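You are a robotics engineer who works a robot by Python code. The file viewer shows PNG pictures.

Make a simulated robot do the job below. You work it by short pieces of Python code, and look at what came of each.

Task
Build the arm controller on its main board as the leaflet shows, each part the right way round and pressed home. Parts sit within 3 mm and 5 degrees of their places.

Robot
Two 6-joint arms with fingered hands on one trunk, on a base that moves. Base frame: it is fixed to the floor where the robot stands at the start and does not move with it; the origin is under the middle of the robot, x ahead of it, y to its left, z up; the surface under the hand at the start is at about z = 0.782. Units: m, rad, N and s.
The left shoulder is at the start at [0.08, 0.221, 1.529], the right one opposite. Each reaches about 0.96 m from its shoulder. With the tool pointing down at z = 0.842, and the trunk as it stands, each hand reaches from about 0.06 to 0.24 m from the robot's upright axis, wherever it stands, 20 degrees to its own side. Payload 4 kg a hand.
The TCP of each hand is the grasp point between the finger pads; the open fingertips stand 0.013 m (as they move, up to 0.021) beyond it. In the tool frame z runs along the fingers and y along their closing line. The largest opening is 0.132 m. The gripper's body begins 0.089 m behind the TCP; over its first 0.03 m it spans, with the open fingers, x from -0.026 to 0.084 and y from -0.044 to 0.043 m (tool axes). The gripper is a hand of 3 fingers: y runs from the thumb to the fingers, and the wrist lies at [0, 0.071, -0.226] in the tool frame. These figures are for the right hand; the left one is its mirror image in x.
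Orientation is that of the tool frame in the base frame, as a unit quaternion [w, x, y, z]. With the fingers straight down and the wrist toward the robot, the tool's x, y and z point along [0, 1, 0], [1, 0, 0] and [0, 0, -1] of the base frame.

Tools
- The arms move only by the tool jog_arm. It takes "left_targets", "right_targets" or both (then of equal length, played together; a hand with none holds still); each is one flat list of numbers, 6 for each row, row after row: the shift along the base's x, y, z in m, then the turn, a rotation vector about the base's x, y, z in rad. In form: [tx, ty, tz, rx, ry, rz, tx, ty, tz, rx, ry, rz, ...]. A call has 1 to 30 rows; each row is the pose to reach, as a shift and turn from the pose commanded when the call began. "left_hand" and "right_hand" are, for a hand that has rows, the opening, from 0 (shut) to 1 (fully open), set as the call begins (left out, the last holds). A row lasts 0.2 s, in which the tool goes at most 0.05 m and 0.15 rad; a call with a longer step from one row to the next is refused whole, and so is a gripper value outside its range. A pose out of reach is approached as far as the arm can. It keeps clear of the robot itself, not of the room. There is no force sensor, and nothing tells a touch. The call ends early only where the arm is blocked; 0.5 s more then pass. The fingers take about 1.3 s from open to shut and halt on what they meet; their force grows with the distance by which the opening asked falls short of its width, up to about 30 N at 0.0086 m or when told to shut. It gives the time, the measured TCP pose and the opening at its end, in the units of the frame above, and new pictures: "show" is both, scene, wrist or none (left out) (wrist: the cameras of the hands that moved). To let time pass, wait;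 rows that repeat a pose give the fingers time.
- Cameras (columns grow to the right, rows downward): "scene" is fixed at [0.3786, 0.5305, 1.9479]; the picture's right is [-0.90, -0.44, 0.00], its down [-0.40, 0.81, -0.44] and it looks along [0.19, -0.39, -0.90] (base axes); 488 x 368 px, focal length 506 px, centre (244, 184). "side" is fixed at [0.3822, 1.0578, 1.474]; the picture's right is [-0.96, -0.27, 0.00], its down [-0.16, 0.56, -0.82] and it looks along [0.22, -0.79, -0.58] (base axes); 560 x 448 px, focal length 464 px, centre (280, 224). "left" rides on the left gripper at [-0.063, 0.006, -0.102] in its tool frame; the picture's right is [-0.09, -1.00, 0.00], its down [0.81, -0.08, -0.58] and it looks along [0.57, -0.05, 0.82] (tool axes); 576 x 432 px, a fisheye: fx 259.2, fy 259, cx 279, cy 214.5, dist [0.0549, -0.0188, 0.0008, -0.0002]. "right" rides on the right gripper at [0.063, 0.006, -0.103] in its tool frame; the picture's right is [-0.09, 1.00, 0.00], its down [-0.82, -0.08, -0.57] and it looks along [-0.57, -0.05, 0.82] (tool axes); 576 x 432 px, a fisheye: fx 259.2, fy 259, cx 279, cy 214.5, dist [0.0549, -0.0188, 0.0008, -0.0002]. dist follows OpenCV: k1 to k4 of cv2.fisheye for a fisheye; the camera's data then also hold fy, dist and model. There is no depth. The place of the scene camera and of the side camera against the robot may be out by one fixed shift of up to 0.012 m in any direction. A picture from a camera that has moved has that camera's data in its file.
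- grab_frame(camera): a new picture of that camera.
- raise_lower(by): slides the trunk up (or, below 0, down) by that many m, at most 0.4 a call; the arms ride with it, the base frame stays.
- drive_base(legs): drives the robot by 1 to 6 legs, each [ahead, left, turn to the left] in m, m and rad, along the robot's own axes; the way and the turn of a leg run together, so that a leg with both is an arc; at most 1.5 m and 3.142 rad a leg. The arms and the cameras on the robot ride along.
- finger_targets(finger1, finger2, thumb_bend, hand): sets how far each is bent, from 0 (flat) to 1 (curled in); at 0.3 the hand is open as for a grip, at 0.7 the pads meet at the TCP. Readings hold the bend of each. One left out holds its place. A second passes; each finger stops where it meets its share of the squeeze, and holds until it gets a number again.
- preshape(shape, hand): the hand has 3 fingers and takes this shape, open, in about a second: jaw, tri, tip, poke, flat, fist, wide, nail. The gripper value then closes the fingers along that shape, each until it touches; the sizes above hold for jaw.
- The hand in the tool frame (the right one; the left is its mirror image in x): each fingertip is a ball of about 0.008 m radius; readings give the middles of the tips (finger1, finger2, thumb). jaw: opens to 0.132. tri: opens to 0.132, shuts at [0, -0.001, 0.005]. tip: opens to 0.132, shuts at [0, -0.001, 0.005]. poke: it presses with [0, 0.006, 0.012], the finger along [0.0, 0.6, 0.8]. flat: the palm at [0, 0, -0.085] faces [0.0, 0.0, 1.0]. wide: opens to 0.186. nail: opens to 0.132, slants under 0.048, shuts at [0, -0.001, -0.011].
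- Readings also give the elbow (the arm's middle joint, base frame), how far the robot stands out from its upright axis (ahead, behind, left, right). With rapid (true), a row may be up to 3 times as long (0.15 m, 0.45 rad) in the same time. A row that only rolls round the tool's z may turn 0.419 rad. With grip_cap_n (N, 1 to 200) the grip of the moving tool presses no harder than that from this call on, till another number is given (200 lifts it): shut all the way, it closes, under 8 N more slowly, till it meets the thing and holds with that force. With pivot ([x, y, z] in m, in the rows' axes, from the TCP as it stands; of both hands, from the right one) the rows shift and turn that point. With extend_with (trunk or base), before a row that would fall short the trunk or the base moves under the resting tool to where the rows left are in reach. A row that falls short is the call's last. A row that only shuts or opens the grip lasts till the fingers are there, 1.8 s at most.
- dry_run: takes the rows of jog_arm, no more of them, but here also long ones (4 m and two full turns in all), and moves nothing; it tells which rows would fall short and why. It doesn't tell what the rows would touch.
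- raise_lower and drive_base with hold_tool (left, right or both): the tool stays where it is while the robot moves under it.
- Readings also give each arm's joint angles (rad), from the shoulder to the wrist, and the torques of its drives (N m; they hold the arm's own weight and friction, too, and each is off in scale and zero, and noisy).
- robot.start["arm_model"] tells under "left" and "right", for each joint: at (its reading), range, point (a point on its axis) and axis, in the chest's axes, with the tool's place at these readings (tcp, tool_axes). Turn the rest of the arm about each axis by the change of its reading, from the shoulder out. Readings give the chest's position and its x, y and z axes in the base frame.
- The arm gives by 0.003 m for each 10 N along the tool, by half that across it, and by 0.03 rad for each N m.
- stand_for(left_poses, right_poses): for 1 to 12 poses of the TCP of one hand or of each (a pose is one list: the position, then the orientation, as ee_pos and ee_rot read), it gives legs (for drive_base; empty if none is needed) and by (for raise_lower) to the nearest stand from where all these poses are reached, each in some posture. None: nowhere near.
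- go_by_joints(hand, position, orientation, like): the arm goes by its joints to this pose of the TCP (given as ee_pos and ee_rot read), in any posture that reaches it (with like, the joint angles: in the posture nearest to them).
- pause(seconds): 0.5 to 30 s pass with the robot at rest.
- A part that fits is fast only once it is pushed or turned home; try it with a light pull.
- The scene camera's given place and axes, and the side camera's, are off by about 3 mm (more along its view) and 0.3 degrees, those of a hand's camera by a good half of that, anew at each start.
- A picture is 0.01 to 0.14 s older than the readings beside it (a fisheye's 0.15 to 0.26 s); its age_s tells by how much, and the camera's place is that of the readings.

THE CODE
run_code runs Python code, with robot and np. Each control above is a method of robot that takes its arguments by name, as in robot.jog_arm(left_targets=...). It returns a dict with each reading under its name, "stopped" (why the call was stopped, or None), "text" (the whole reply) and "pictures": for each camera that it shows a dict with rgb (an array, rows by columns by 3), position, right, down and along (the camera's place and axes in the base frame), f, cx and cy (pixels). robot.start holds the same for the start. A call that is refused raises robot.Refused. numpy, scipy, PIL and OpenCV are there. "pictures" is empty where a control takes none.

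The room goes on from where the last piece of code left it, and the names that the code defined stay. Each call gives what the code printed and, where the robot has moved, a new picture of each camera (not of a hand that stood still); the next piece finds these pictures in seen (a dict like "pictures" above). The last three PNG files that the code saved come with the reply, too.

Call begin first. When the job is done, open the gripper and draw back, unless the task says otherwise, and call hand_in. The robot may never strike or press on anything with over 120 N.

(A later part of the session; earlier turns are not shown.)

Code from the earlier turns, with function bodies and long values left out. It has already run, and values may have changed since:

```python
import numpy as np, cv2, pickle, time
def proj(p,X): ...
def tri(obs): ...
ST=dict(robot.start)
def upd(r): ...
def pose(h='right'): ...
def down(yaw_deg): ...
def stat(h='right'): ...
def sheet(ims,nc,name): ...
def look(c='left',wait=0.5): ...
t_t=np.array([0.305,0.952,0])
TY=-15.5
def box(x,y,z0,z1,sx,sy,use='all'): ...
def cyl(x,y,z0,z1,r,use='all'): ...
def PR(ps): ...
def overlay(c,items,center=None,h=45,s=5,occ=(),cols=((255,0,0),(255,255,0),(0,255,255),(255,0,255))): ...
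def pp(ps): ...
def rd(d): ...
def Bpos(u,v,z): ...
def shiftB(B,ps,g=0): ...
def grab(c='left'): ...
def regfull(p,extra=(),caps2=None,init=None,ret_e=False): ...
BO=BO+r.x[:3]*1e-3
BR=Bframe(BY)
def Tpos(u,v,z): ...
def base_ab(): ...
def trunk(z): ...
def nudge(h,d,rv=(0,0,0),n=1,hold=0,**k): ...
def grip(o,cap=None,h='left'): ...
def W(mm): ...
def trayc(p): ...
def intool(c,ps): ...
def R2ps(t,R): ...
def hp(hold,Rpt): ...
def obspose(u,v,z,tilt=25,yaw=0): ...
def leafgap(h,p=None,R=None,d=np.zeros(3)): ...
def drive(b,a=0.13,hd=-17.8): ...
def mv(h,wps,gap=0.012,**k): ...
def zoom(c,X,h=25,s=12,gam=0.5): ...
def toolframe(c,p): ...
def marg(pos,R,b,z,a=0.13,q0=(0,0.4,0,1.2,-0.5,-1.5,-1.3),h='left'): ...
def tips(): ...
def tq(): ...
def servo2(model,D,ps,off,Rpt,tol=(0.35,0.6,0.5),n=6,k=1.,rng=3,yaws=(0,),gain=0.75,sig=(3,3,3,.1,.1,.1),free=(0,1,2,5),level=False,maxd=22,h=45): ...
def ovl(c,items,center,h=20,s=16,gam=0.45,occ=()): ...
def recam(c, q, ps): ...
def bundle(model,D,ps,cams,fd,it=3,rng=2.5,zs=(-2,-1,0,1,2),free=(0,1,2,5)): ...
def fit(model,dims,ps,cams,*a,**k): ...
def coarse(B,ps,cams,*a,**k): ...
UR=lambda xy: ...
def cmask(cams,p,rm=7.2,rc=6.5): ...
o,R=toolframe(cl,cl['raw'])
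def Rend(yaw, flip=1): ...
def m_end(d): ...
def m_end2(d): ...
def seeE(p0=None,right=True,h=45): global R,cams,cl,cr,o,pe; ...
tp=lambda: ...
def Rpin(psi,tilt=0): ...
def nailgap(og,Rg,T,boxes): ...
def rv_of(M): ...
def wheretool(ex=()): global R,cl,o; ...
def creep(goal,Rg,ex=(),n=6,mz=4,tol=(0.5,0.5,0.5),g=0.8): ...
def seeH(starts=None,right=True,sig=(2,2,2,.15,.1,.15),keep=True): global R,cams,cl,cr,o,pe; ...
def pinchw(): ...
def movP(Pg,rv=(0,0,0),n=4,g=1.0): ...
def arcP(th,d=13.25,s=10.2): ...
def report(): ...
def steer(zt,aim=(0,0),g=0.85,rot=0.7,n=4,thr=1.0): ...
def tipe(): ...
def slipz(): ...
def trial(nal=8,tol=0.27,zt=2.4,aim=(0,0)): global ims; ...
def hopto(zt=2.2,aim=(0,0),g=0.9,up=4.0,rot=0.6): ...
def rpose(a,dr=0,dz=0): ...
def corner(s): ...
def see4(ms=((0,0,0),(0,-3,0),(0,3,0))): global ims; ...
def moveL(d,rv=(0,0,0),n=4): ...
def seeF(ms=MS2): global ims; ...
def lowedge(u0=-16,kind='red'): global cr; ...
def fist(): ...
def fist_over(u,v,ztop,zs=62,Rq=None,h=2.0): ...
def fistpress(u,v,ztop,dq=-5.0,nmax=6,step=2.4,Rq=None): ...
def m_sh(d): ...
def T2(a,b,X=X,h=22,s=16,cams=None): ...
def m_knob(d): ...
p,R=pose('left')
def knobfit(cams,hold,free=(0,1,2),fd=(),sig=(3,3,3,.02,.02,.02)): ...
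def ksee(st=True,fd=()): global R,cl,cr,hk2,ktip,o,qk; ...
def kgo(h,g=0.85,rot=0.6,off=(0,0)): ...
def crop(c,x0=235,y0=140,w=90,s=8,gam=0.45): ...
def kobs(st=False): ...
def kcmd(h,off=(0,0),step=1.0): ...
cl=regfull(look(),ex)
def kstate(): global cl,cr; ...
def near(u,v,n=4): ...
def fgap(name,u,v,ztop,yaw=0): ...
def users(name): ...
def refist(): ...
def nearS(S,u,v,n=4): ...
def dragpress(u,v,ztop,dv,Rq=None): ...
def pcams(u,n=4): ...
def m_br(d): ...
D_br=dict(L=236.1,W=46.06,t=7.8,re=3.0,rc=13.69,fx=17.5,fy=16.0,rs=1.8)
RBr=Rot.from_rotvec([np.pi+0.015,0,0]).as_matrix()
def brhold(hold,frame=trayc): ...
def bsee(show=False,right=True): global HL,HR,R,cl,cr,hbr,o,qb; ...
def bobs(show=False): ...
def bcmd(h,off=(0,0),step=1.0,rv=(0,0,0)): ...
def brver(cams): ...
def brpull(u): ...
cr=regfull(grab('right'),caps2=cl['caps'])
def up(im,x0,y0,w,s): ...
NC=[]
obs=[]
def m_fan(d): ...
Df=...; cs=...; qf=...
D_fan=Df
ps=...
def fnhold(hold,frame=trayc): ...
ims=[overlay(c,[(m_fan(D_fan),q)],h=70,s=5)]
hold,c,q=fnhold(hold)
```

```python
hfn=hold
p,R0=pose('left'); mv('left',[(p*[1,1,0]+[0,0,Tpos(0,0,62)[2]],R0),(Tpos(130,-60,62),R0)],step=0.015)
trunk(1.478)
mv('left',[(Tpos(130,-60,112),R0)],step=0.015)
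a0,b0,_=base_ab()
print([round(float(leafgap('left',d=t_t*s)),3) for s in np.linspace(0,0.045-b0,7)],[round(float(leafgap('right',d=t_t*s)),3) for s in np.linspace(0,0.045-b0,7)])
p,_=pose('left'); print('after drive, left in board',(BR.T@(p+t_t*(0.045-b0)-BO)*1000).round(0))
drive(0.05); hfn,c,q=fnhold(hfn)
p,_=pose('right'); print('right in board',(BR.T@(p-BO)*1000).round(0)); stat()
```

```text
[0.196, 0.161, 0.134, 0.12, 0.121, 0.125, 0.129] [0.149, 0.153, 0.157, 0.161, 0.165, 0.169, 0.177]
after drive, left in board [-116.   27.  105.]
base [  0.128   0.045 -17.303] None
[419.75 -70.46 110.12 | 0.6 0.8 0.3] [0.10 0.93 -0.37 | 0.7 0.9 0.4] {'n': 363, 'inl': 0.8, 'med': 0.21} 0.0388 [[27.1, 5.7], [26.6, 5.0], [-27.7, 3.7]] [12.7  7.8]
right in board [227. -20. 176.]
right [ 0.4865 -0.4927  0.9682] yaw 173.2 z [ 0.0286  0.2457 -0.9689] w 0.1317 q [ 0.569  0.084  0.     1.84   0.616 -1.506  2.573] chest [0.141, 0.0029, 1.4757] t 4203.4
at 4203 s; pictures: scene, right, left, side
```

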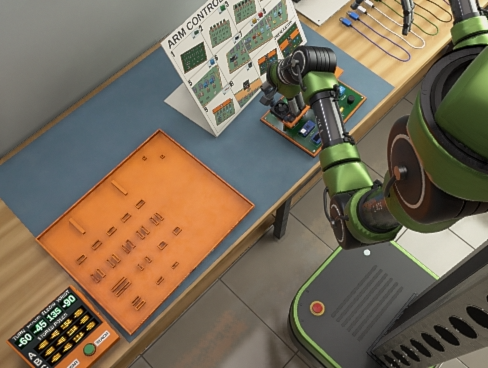

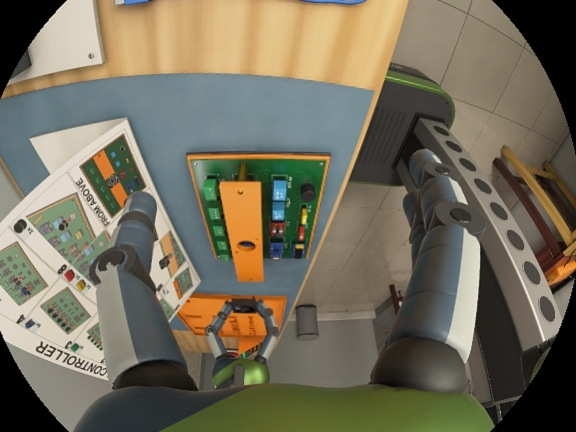

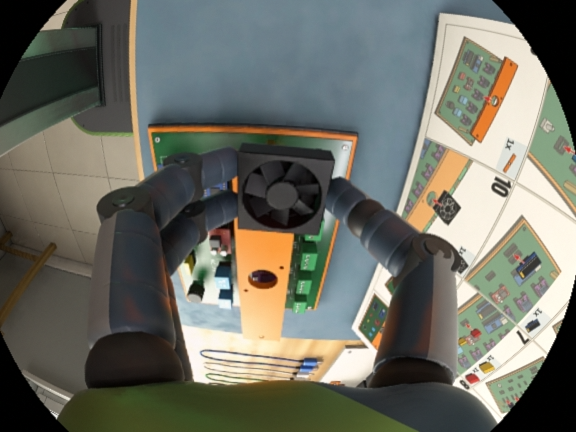

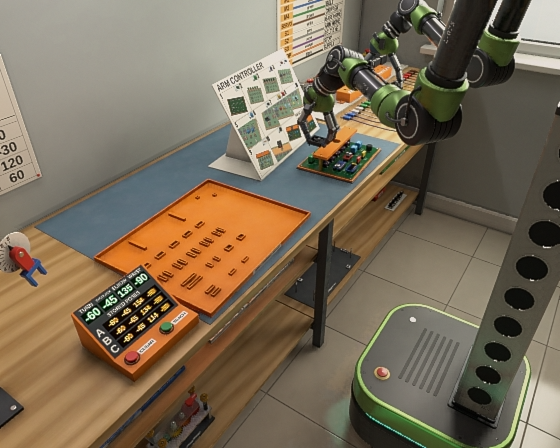

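```python
Rf=hfn[1].T; of=np.array([0,18,85.])-Rf@hfn[0]
mv('left',[(Bpos(of[0],of[1],105),BR@Rf)],step=0.015); mv('left',[(Bpos(*of),BR@Rf)],step=0.008)
pr,Rr=obspose(250,2,122,18,4); ob=BR.T@(pr-BO)*1000; Rb=BR.T@Rr
print(leafgap('right',pr,Rr),ob.round(0),[(ob+Rb@t*1000).round(0).tolist() for t in np.array(ST['right_fingertips'])],marg(pr,Rr,0.045,1.478,q0=ST['right_joint angles'],h='right')[0])
assert leafgap('right',pr,Rr)>0.05
mv('right',[(pr*[1,1,0]+[0,0,0.92],Rr),(pr,Rr)])
FZ=[85.]
def m_fanP(d): return m_fan(d)+[cyl(s*17.5,-s*16,-d['t']-d.get('pl',5),-d['t'],1.75,'none') for s in(-1,1)]
def fsee(show=False,fd=()):
    global cl,cr,o,R,qn,hfn,PG
    ex=shiftB([box(0,0,-18,0,42,42)],np.array([0,18,FZ[0],0,0,0.]),2.5)
    cl=regfull(look(),ex); o,R=toolframe(cl,cl['raw']); p0=R2ps(o+R@hfn[0],R@hfn[1]); cr=regfull(grab('right'),ex,caps2=cl['caps'])
    qn,d,i2=fit(m_fan,D_fan,p0,[cl,cr],free=(0,1,2,3,4,5),sig=(3,3,3,.05,.05,.05),srchs=(3,2,1.3,1),fd=fd)
    hfn=intool(cl,qn); FZ[0]=qn[2]
    PG=[qn[:3]+PR(qn)@[s*17.5,-s*16,-d['t']-PL[0]]-[s*17.5,18-s*16,50.3] for s in(-1,1)]
    print(' ',pp(qn),[e.round(2).tolist() for e in PG],'inl %.2f'%i2['inl'],hp(hfn,RBr),tq().round(1),rd(d) if fd else '')
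    if show:
        it=[(m_fan(d),qn),(m_br(D_br),np.array([0,18,50.3,0,0,0.]))]; Xc=np.array([10,18,(qn[2]+45)/2])
        sheet([ovl(cr,it,Xc,h=35,s=10,gam=0.6),zoom(cr,Xc,h=35,s=10,gam=0.6),ovl(cl,it,qn[:3]-[0,0,8],h=70,s=5,gam=0.6),zoom(cl,qn[:3]-[0,0,8],h=70,s=5,gam=0.6)],2,'fan5.png')
    return d
PL=[5.]
d=fsee(True,fd=('t','a','b','rr'))
```

```text
0.08632387311145961 [158.   1.  45.] [[173.0, -72.0, 36.0], [150.0, -74.0, 44.0], [152.0, 76.0, 41.0]] 0.46
  [0.60 17.69 84.04 | -0.2 -1.3 -0.1] [[1.04, -0.35, 15.59], [1.0, -0.38, 16.51]] inl 0.78 [-0.05 0.85 -0.31 | 0.7 -0.5 0.1] [16.4  8. ] {'t': 12.7, 'a': 41.09, 'b': 40.95, 'rr': 18.56}
at 4209 s; pictures: scene, right, left, side, fan5.png
```

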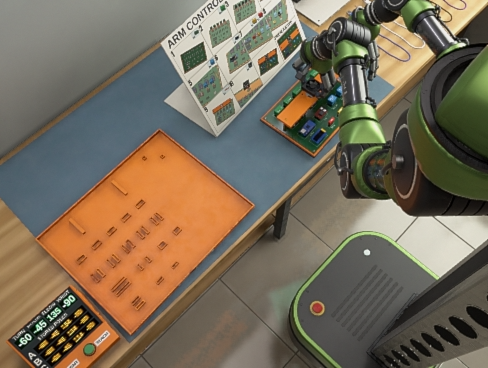

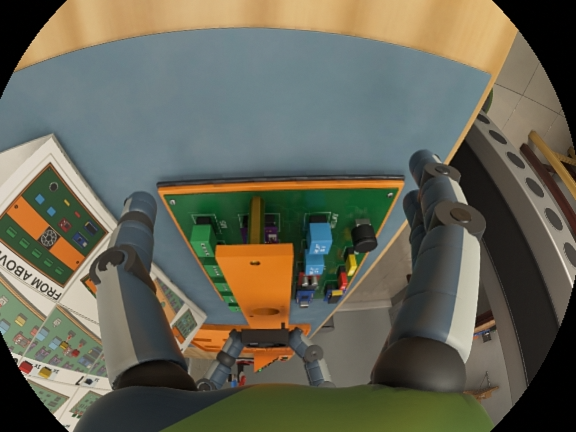

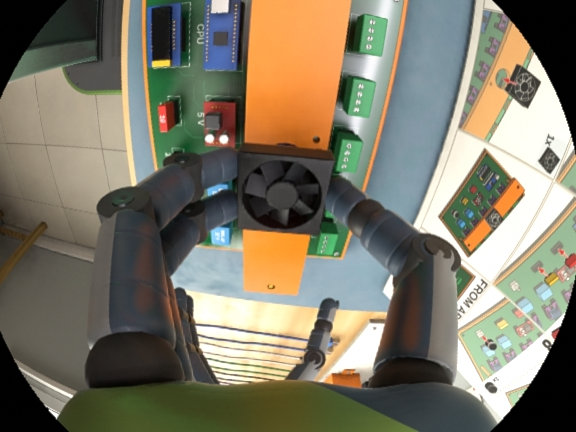

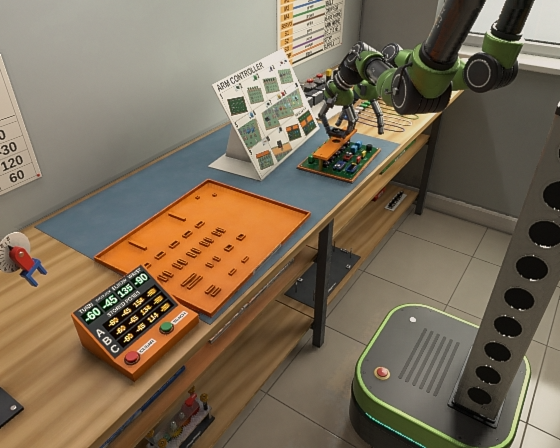

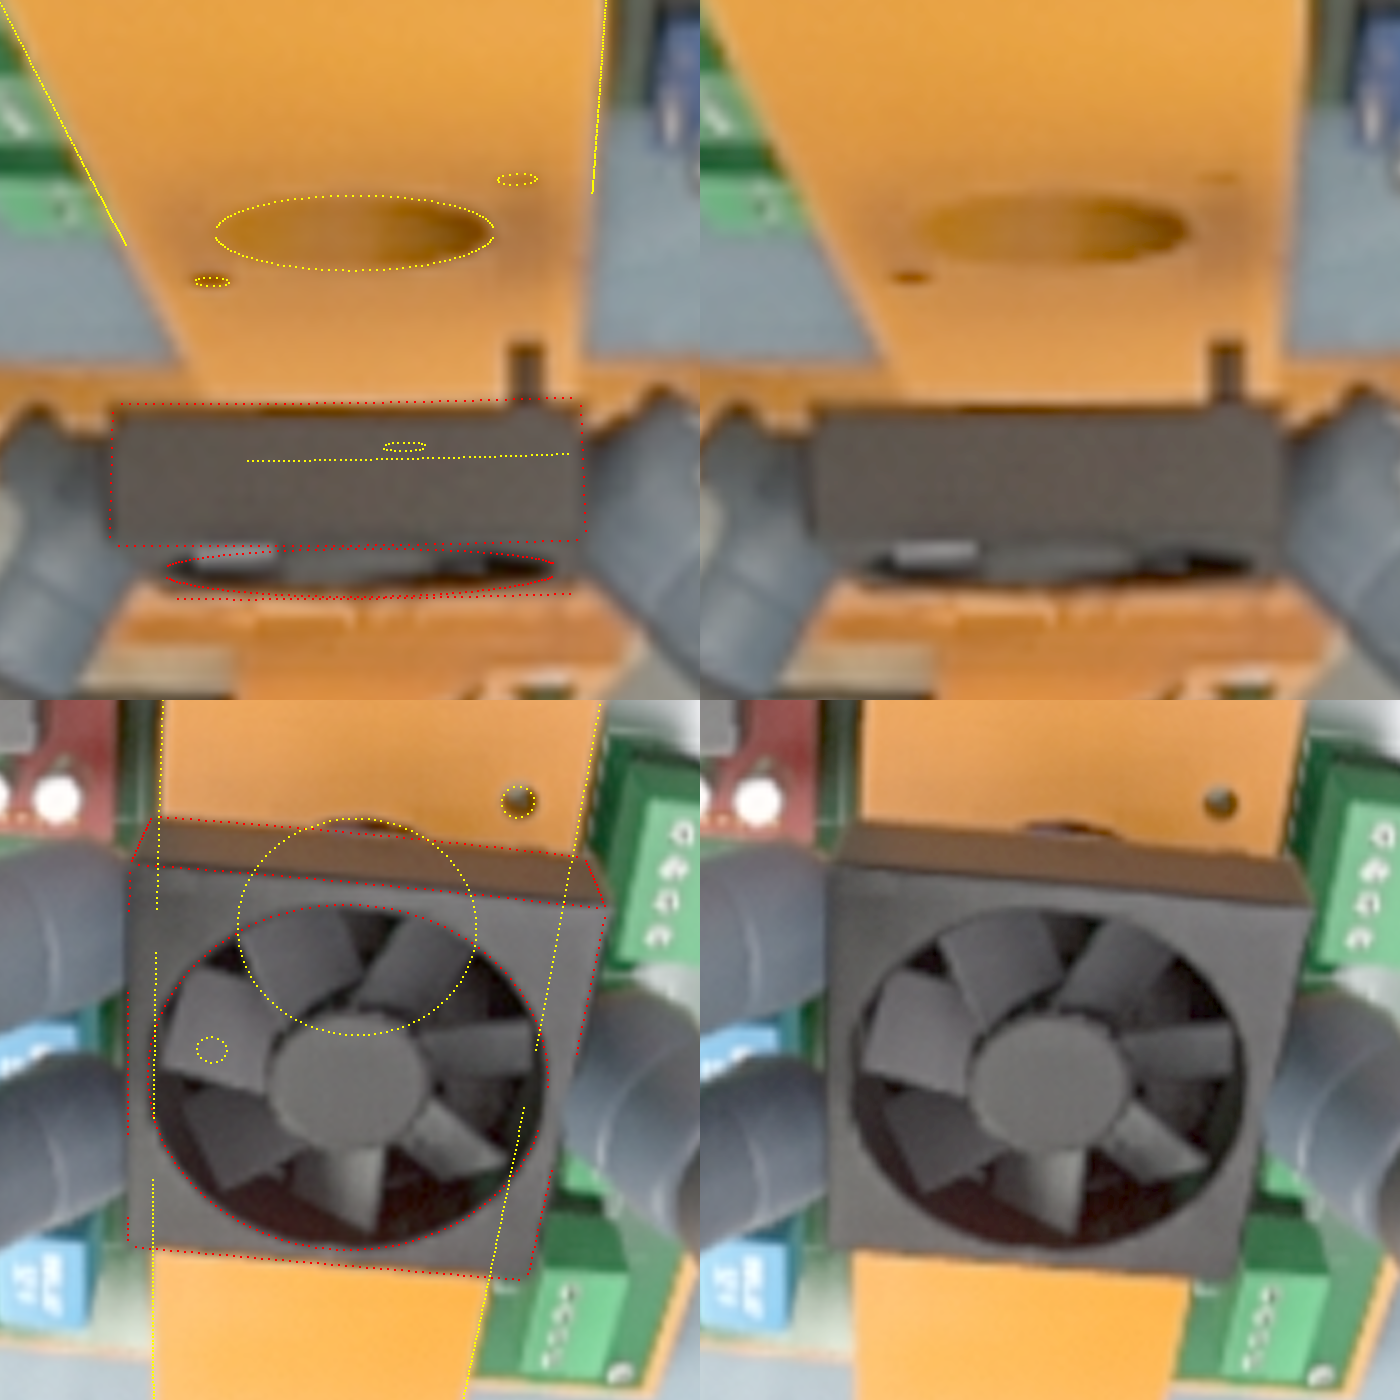

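```python
PB=np.array([0,18,50.3,0,0,0.])
def relbr(c,occ):
    q,_,inf=fit(m_br,D_br,PB,[c],free=(0,1,2,3,4,5),sig=(0.5,0.5,0.5,.004,.003,.004),srchs=(2,1.3,1),occ=occ); return recam(c,q,PB),q,inf
def fsee(show=False,fd=(),verbose=False):
    global cl,cr,cl2,cr2,o,R,qn,hfn,PG
    ex=shiftB([box(0,0,-18,0,42,42)],np.array([0,18,FZ[0],0,0,0.]),2.5)
    cl=regfull(look(),ex); cr=regfull(grab('right'),ex,caps2=cl['caps'])
    cl2,q1,i1=relbr(cl,ex); cr2,q2,i2=relbr(cr,ex)
    if verbose: print('   bridge L',pp(q1-PB),i1,'R',pp(q2-PB),i2)
    o,R=toolframe(cl2,cl['raw']); p0=R2ps(o+R@hfn[0],R@hfn[1])
    qn,d,i2=fit(m_fan,D_fan,p0,[cl2,cr2],free=(0,1,2,3,4,5),sig=(3,3,3,.05,.05,.05),srchs=(3,2,1.3,1),fd=fd)
    hfn=intool(cl2,qn); FZ[0]=qn[2]
    PG=[qn[:3]+PR(qn)@[s*17.5,-s*16,-PL[0]]-[s*17.5,18-s*16,50.3] for s in(-1,1)]
    print(' ',pp(qn),[e.round(2).tolist() for e in PG],'inl %.2f'%i2['inl'],hp(hfn,RBr),tq().round(1),rd(d) if fd else '')
    if show:
        it=[(m_fan(d)+[cyl(17.5,-16,-PL[0],-d['t'],1.7)],qn),(m_br(D_br),PB)]; Xc=np.array([10,18,(qn[2]+45)/2])
        sheet([ovl(cr2,it,Xc,h=30,s=12,gam=0.6),zoom(cr2,Xc,h=30,s=12,gam=0.6),ovl(cl2,it,qn[:3]-[0,0,8],h=72,s=5,gam=0.6),zoom(cl2,qn[:3]-[0,0,8],h=72,s=5,gam=0.6)],2,'fan5.png')
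    return d
PL[0]=18.0; D_fan=dict(t=12.2,a=41.1,b=41.0,rr=18.5)
rv=rv_of(PR(qn).T); print(np.degrees(rv))
nudge('left',BR@np.array([-0.6,0.3,-10])/1000,BR@(rv*0.6),n=6); FZ[0]=74
d=fsee(True,fd=('t','a','b','rr'),verbose=True); d2=fsee(False,fd=('t','a','b','rr'),verbose=True)
```

```text
[0.1771 1.3476 0.0533]
   bridge L [-0.01 0.09 0.29 | 0.0 0.0 0.0] {'n': 417, 'inl': 0.96, 'med': 0.07} R [1.17 0.13 0.32 | 0.0 -0.0 -0.1] {'n': 428, 'inl': 0.97, 'med': 0.09}
  [-0.31 17.88 74.92 | 0.5 -1.7 0.1] [[0.2, 0.01, 6.25], [0.24, 0.06, 7.01]] inl 0.81 [-0.23 0.80 -0.09 | 1.0 -1.2 0.3] [16.1  7.9] {'t': 13.25, 'a': 40.71, 'b': 40.96, 'rr': 18.47}
   bridge L [-0.23 0.19 0.43 | 0.0 0.1 0.0] {'n': 416, 'inl': 0.96, 'med': 0.11} R [1.28 0.19 0.28 | 0.0 -0.1 -0.1] {'n': 452, 'inl': 0.97, 'med': 0.1}
  [-0.21 17.89 75.03 | 0.4 -1.6 0.1] [[0.28, -0.02, 6.34], [0.34, 0.05, 7.13]] inl 0.81 [-0.40 0.75 0.16 | 1.1 -1.4 0.3] [16.6  7.7] {'t': 13.34, 'a': 40.53, 'b': 40.84, 'rr': 18.43}
at 4212 s; pictures: scene, left, side, fan5.png
```

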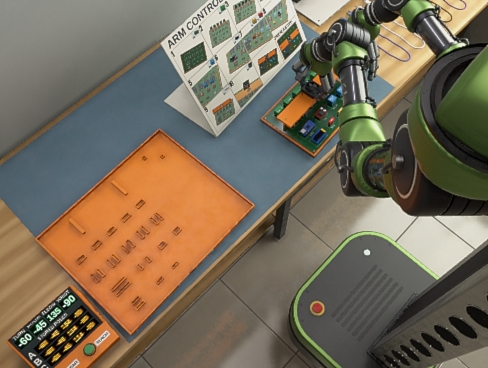

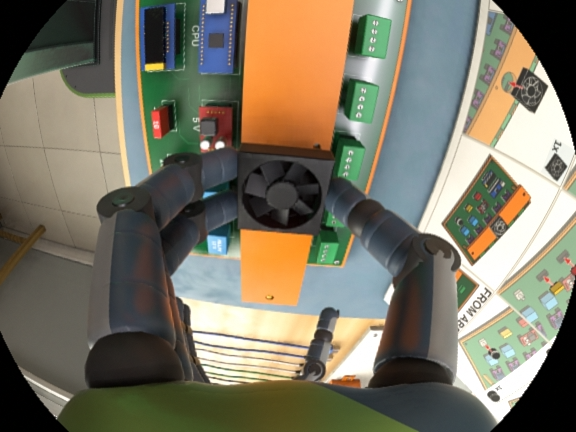

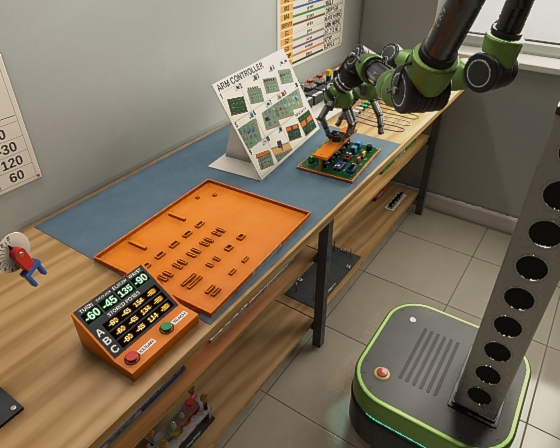

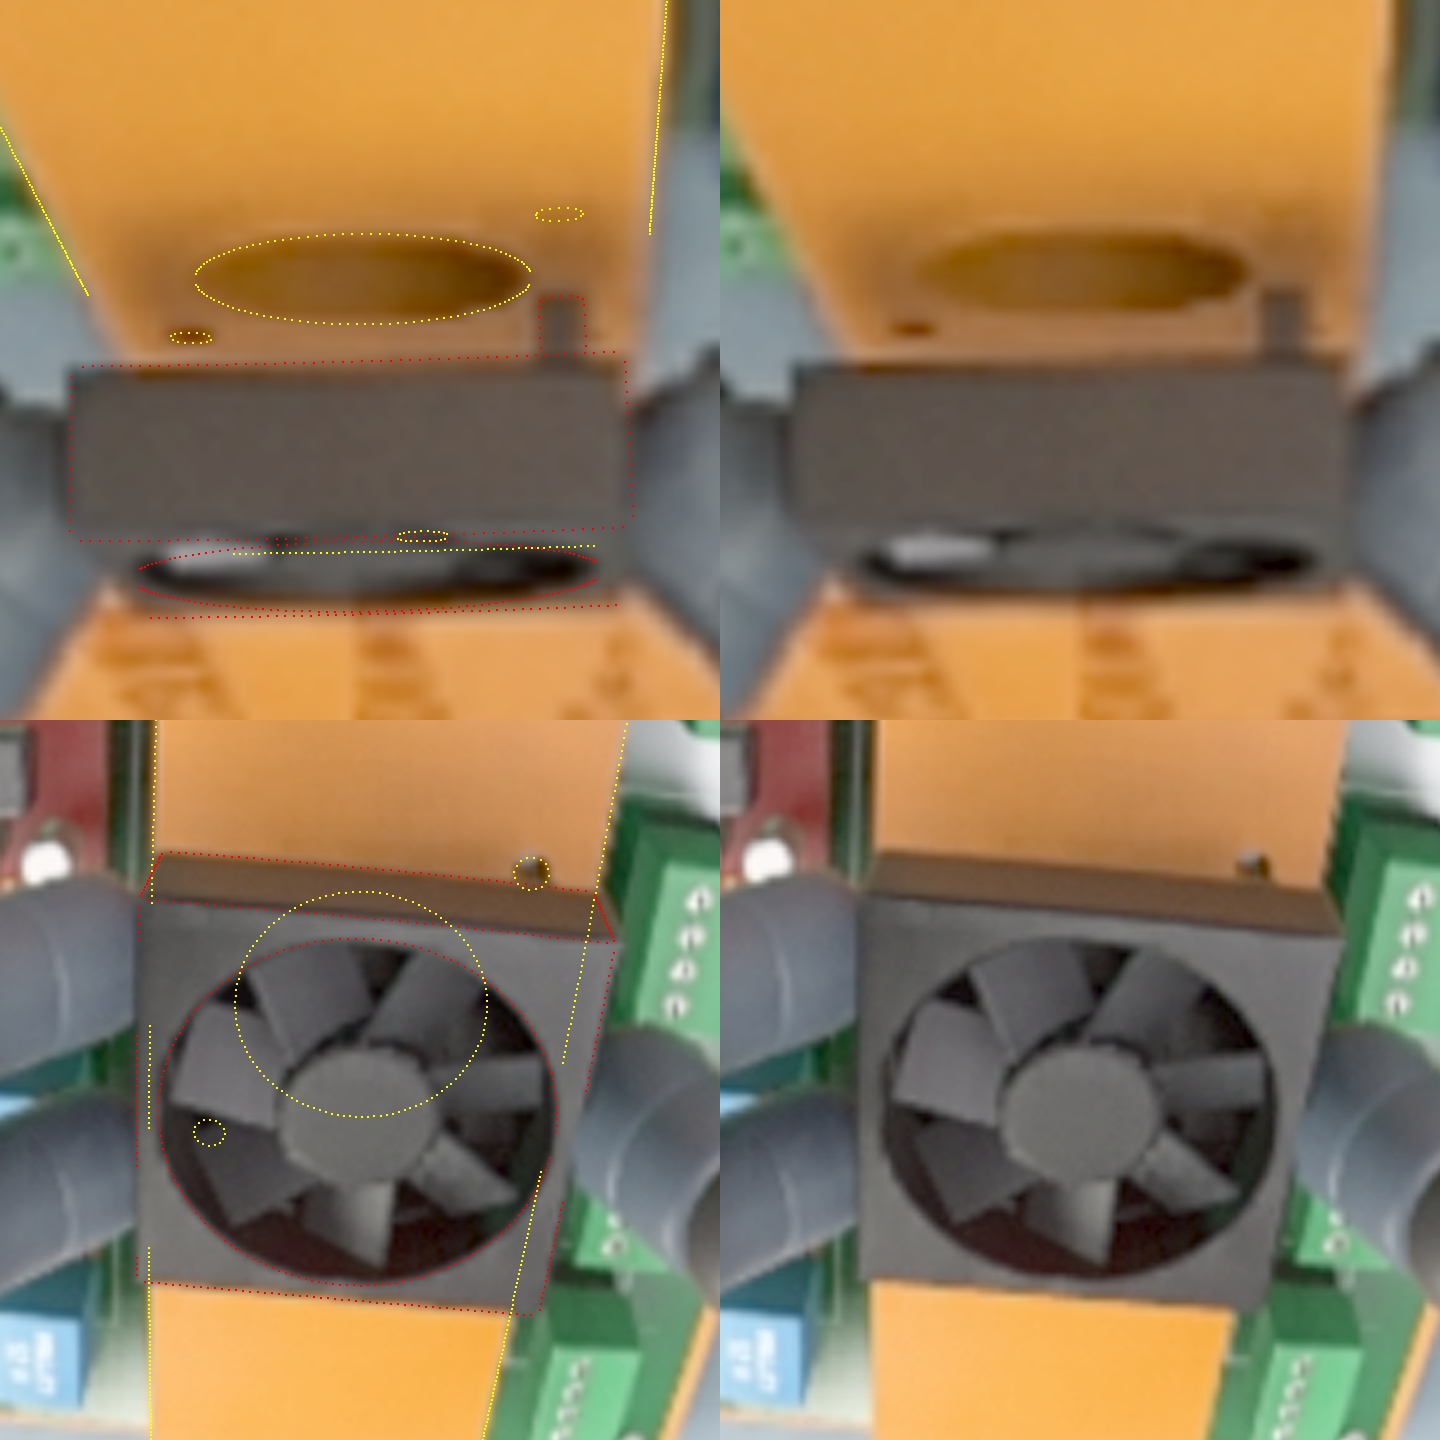

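```python
LOW=(cl2,cr2)
pr,Rr=obspose(188,8,205,14,4); ob=BR.T@(pr-BO)*1000; Rb=BR.T@Rr
print(leafgap('right',pr,Rr),ob.round(0),[(ob+Rb@t*1000).round(0).tolist() for t in np.array(ST['right_fingertips'])],marg(pr,Rr,0.045,1.478,q0=ST['right_joint angles'],h='right')[0])
p,R0=pose('right'); mv('right',[(p*[1,1,0]+[0,0,pr[2]],R0),(pr,Rr)],step=0.02)
d=fsee(True,fd=('t','a','b','rr'),verbose=True); d2=fsee(False,fd=('t','a','b','rr'),verbose=True)
q3,d3,i3=fit(m_fan,d2,qn,[cl2,cr2,LOW[1]],free=(0,1,2,3,4,5),sig=(3,3,3,.05,.05,.05),srchs=(1.5,1.3,1),fd=('t','a','b','rr')); print(pp(q3),rd(d3),i3)
```

```text
0.11764883442475939 [102.   8. 121.] [[117.0, -66.0, 113.0], [94.0, -67.0, 120.0], [96.0, 82.0, 117.0]] 0.18
   bridge L [-0.12 0.12 0.46 | 0.0 -0.1 0.1] {'n': 417, 'inl': 0.99, 'med': 0.12} R [0.93 0.07 0.90 | -0.0 -0.2 -0.1] {'n': 554, 'inl': 0.92, 'med': 0.12}
  [0.55 18.19 74.38 | -0.3 -0.2 -0.1] [[0.63, 0.13, 5.94], [0.58, 0.07, 6.22]] inl 0.80 [0.16 0.88 -0.61 | 0.6 -0.3 0.1] [16.   7.8] {'t': 12.76, 'a': 41.32, 'b': 41.16, 'rr': 18.61}
   bridge L [-0.01 0.05 0.33 | 0.0 -0.1 0.1] {'n': 419, 'inl': 0.98, 'med': 0.08} R [0.84 0.07 0.84 | -0.0 -0.3 -0.1] {'n': 554, 'inl': 0.92, 'med': 0.12}
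  [0.25 18.65 74.07 | -1.5 -0.0 -0.0] [[0.27, 0.18, 5.34], [0.26, 0.18, 6.2]] inl 0.76 [0.24 1.44 -0.91 | -0.6 -0.0 0.2] [16.1  8. ] {'t': 12.66, 'a': 41.46, 'b': 41.21, 'rr': 18.62}
[-0.02 18.55 74.39 | -1.0 -0.5 0.0] {'t': 12.56, 'a': 41.15, 'b': 41.1, 'rr': 18.58} {'n': 906, 'inl': 0.68, 'med': 0.26}
at 4215 s; pictures: scene, right, side, fan5.png
```

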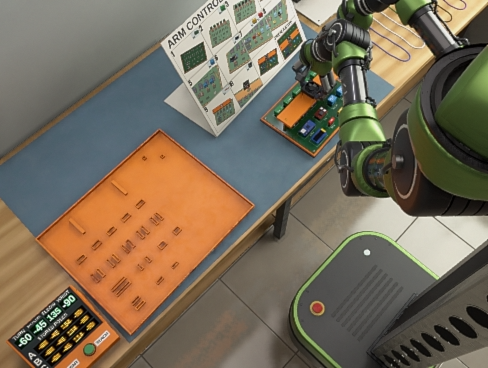

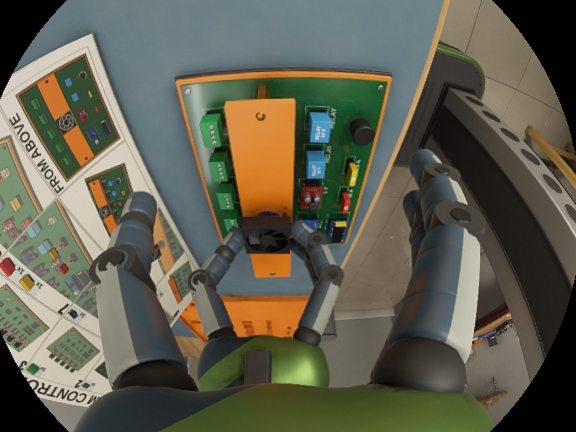

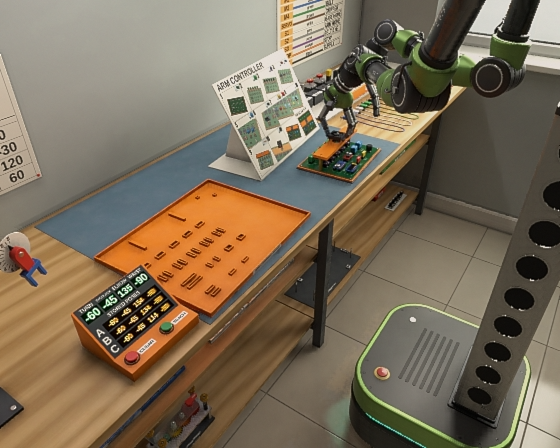

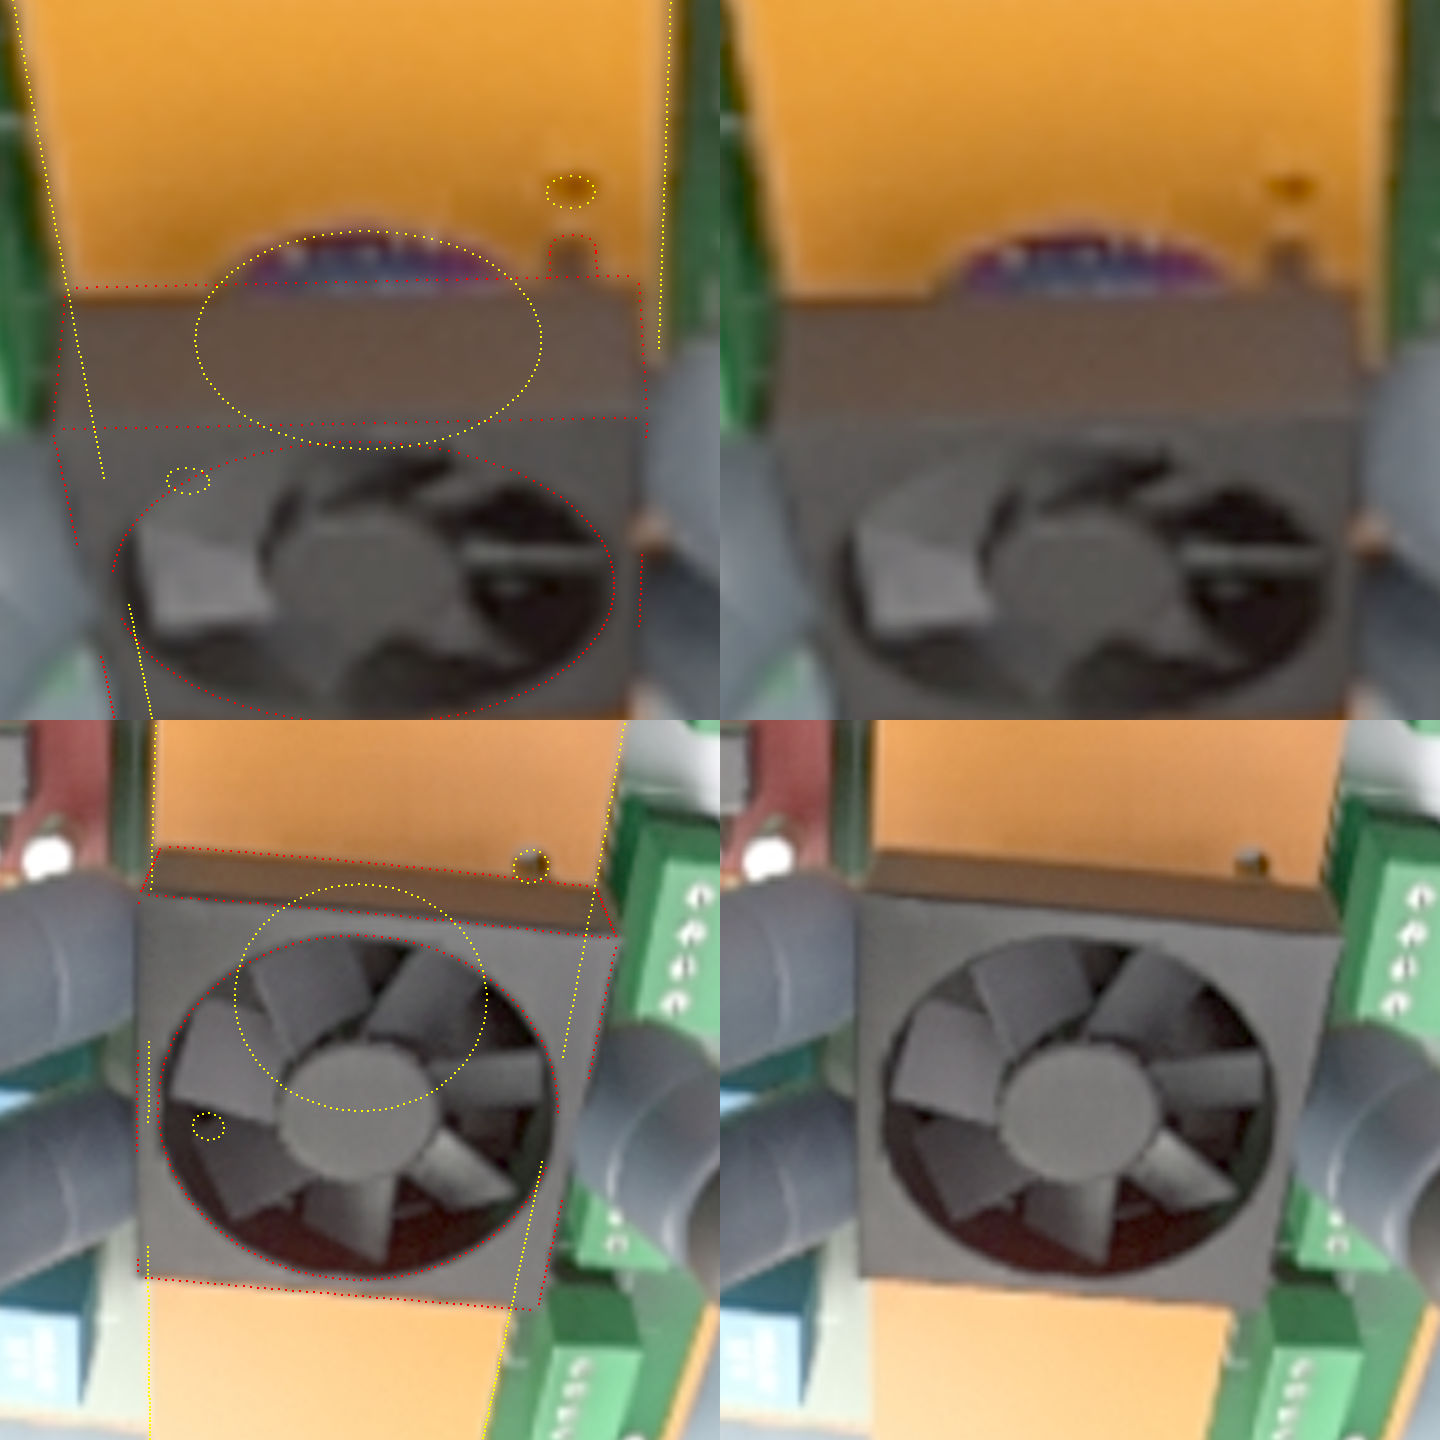

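```python
D_fan=dict(t=12.65,a=41.35,b=41.15,rr=18.6); PL[0]=18.0
FS=dict(cum=np.zeros(3),obs=[])
def fobs(show=False):
    fsee(show); FS['obs'].append((PG[0]+PG[1])/2-FS['cum']); print('      est',(np.mean(FS['obs'][-5:],0)+FS['cum']).round(2),'tool',o.round(2))
def fcmd(h,off=(0,0),step=1.0,rv=(0,0,0)):
    e=np.mean(FS['obs'][-5:],0)+FS['cum']; d=np.r_[off,h]-e; FS['cum']=FS['cum']+d; FZ[0]=68.3+h
    nudge('left',BR@d/1000,BR@np.radians(rv),n=max(2,int(abs(d[2])/step)))
fobs(); fcmd(4); fobs(); fcmd(2.6); fobs(); fcmd(1.6); fobs(True)
```

```text
[0.30 18.62 74.12 | -1.4 -0.0 -0.0] [[0.31, 0.18, 5.43], [0.31, 0.18, 6.22]] inl 0.75 [0.15 1.41 -0.79 | -0.5 -0.1 0.2] [16.5  7.9] 
      est [0.31 0.18 5.83] tool [ 0.15 17.22 74.94]
  [-0.01 18.34 72.44 | -1.4 0.1 -0.0] [[-0.02, -0.09, 3.78], [-0.03, -0.09, 4.52]] inl 0.75 [0.08 1.39 -0.67 | -0.5 -0.0 0.2] [16.3  7.8] 
      est [-0.01 -0.04  4.07] tool [-0.09 16.96 73.13]
  [0.01 17.79 71.55 | -1.5 -0.0 0.0] [[0.02, -0.68, 2.84], [0.03, -0.66, 3.68]] inl 0.73 [-0.29 1.18 -0.08 | -0.6 -0.2 0.2] [16.4  7.8] 
      est [ 0.01 -0.22  2.82] tool [ 0.3  16.61 71.65]
  [0.28 18.00 69.66 | -1.2 -0.0 0.1] [[0.26, -0.4, 1.03], [0.3, -0.35, 1.7]] inl 0.70 [-0.20 1.20 -0.26 | -0.4 -0.1 0.2] [16.3  7.9] 
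      est [ 0.07 -0.09  1.54] tool [ 0.47 16.81 69.94]
at 4219 s; pictures: scene, left, side, fan5.png
```

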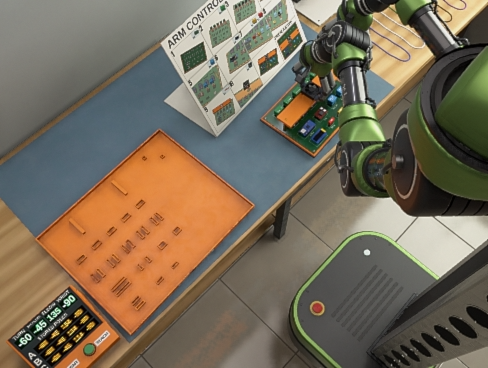

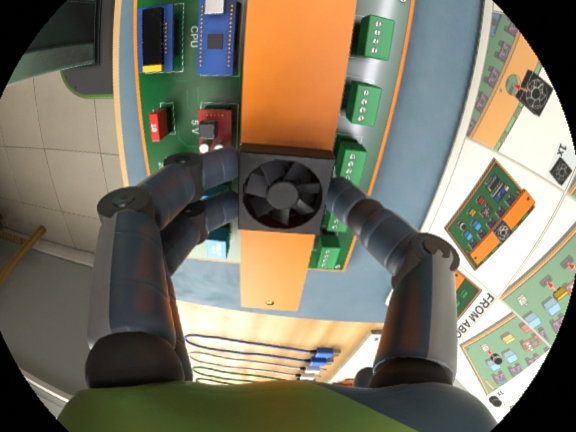

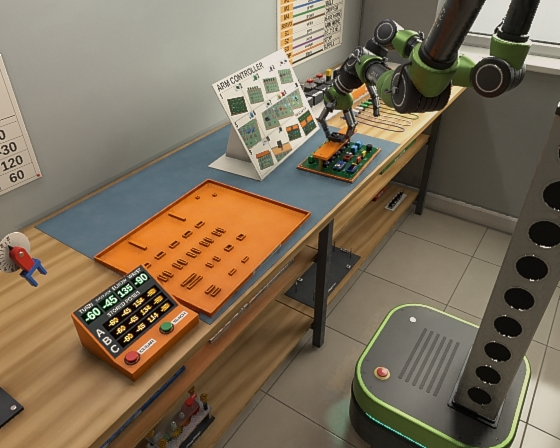

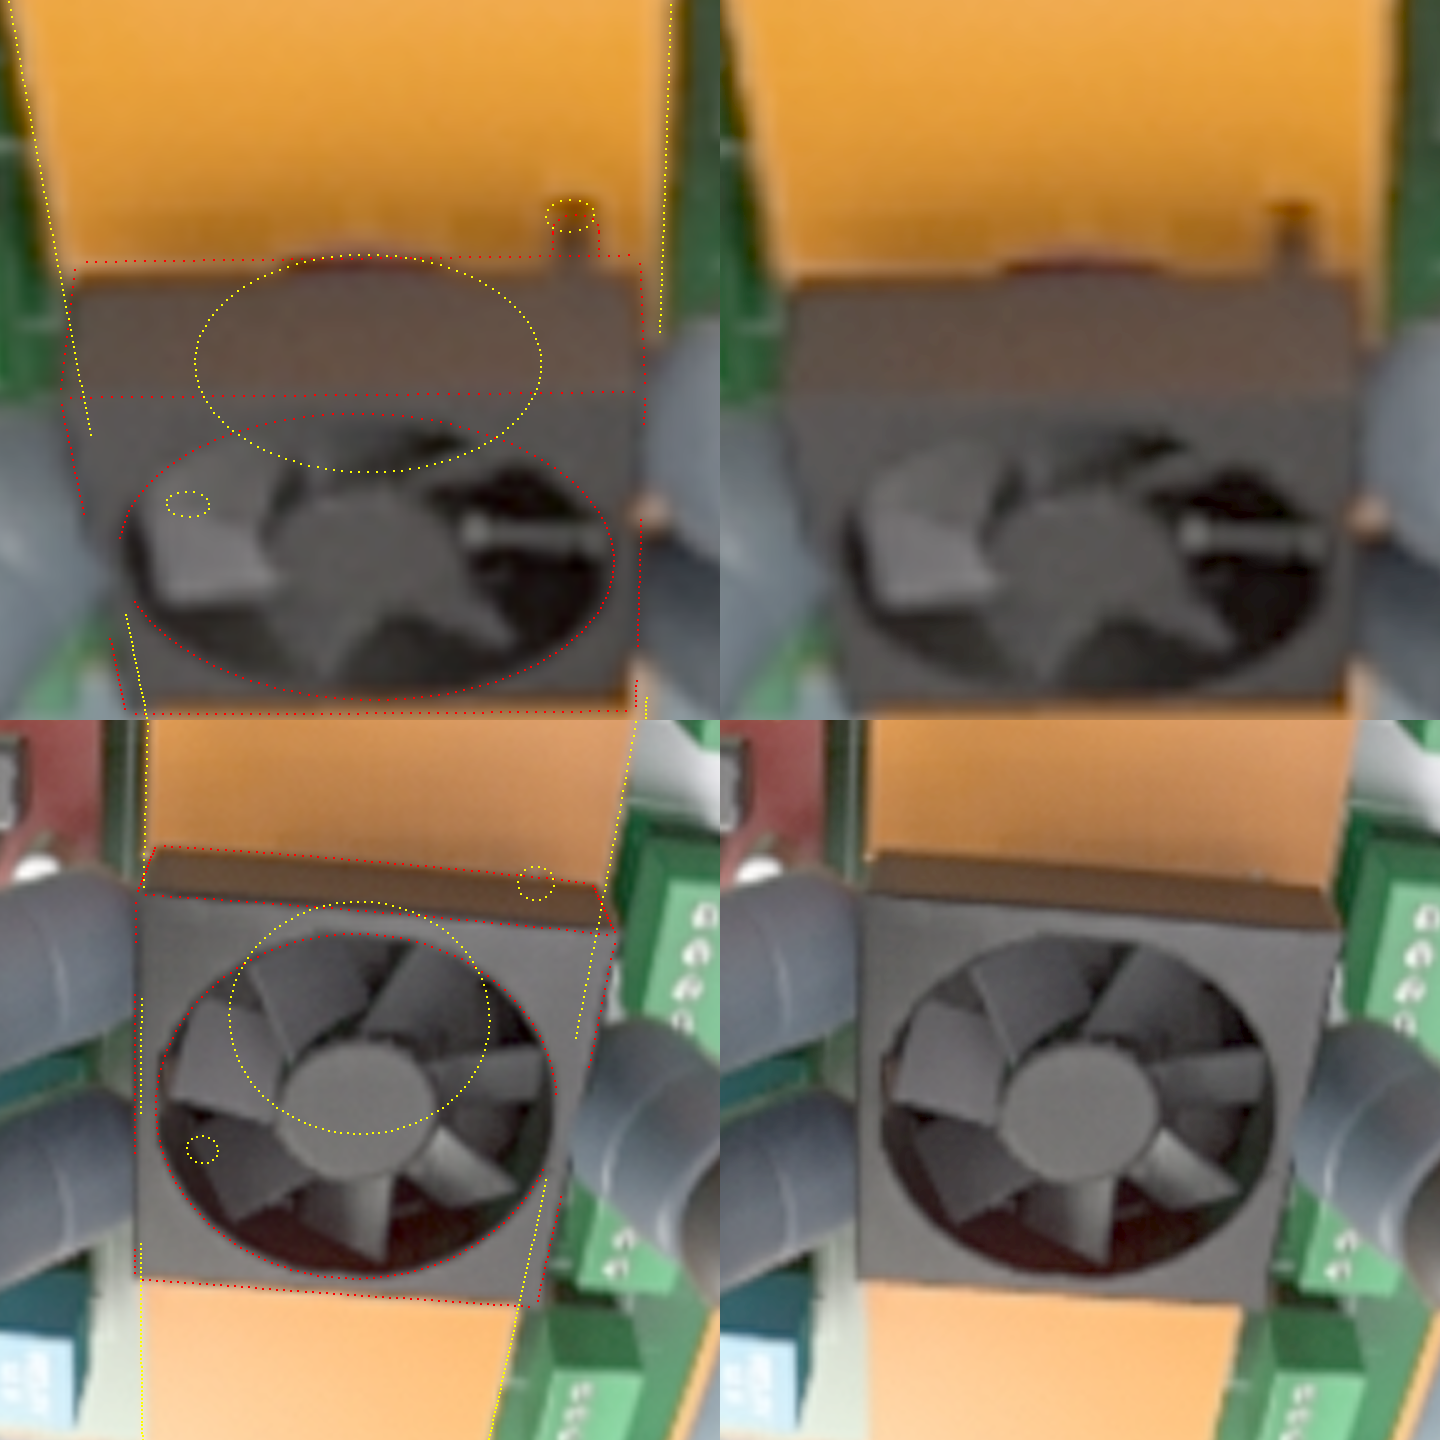

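```python
fcmd(0.2,off=(0,-0.15),step=0.5); fobs(); fcmd(-1.5,off=(0,-0.15),step=0.5); fobs(True); print(tips())
```

```text
[0.33 18.24 68.98 | -1.4 -0.5 0.1] [[0.47, -0.24, 0.14], [0.52, -0.17, 1.24]] inl 0.72 [-0.21 1.19 -0.35 | -0.6 -0.7 0.2] [16.2  7.8] 
      est [ 0.1  -0.16  0.3 ] tool [ 0.54 17.05 69.34]
  [0.38 17.81 66.58 | -1.1 -0.4 0.2] [[0.43, -0.59, -2.12], [0.55, -0.45, -1.31]] inl 0.71 [-0.26 1.09 -0.25 | -0.2 -0.5 0.4] [16.5  7.7] 
      est [ 0.13 -0.3  -1.48] tool [ 0.63 16.72 66.85]
[[27.5, 5.5], [26.6, 5.3], [-27.7, 3.7]]
at 4222 s; pictures: scene, left, side, fan5.png
```

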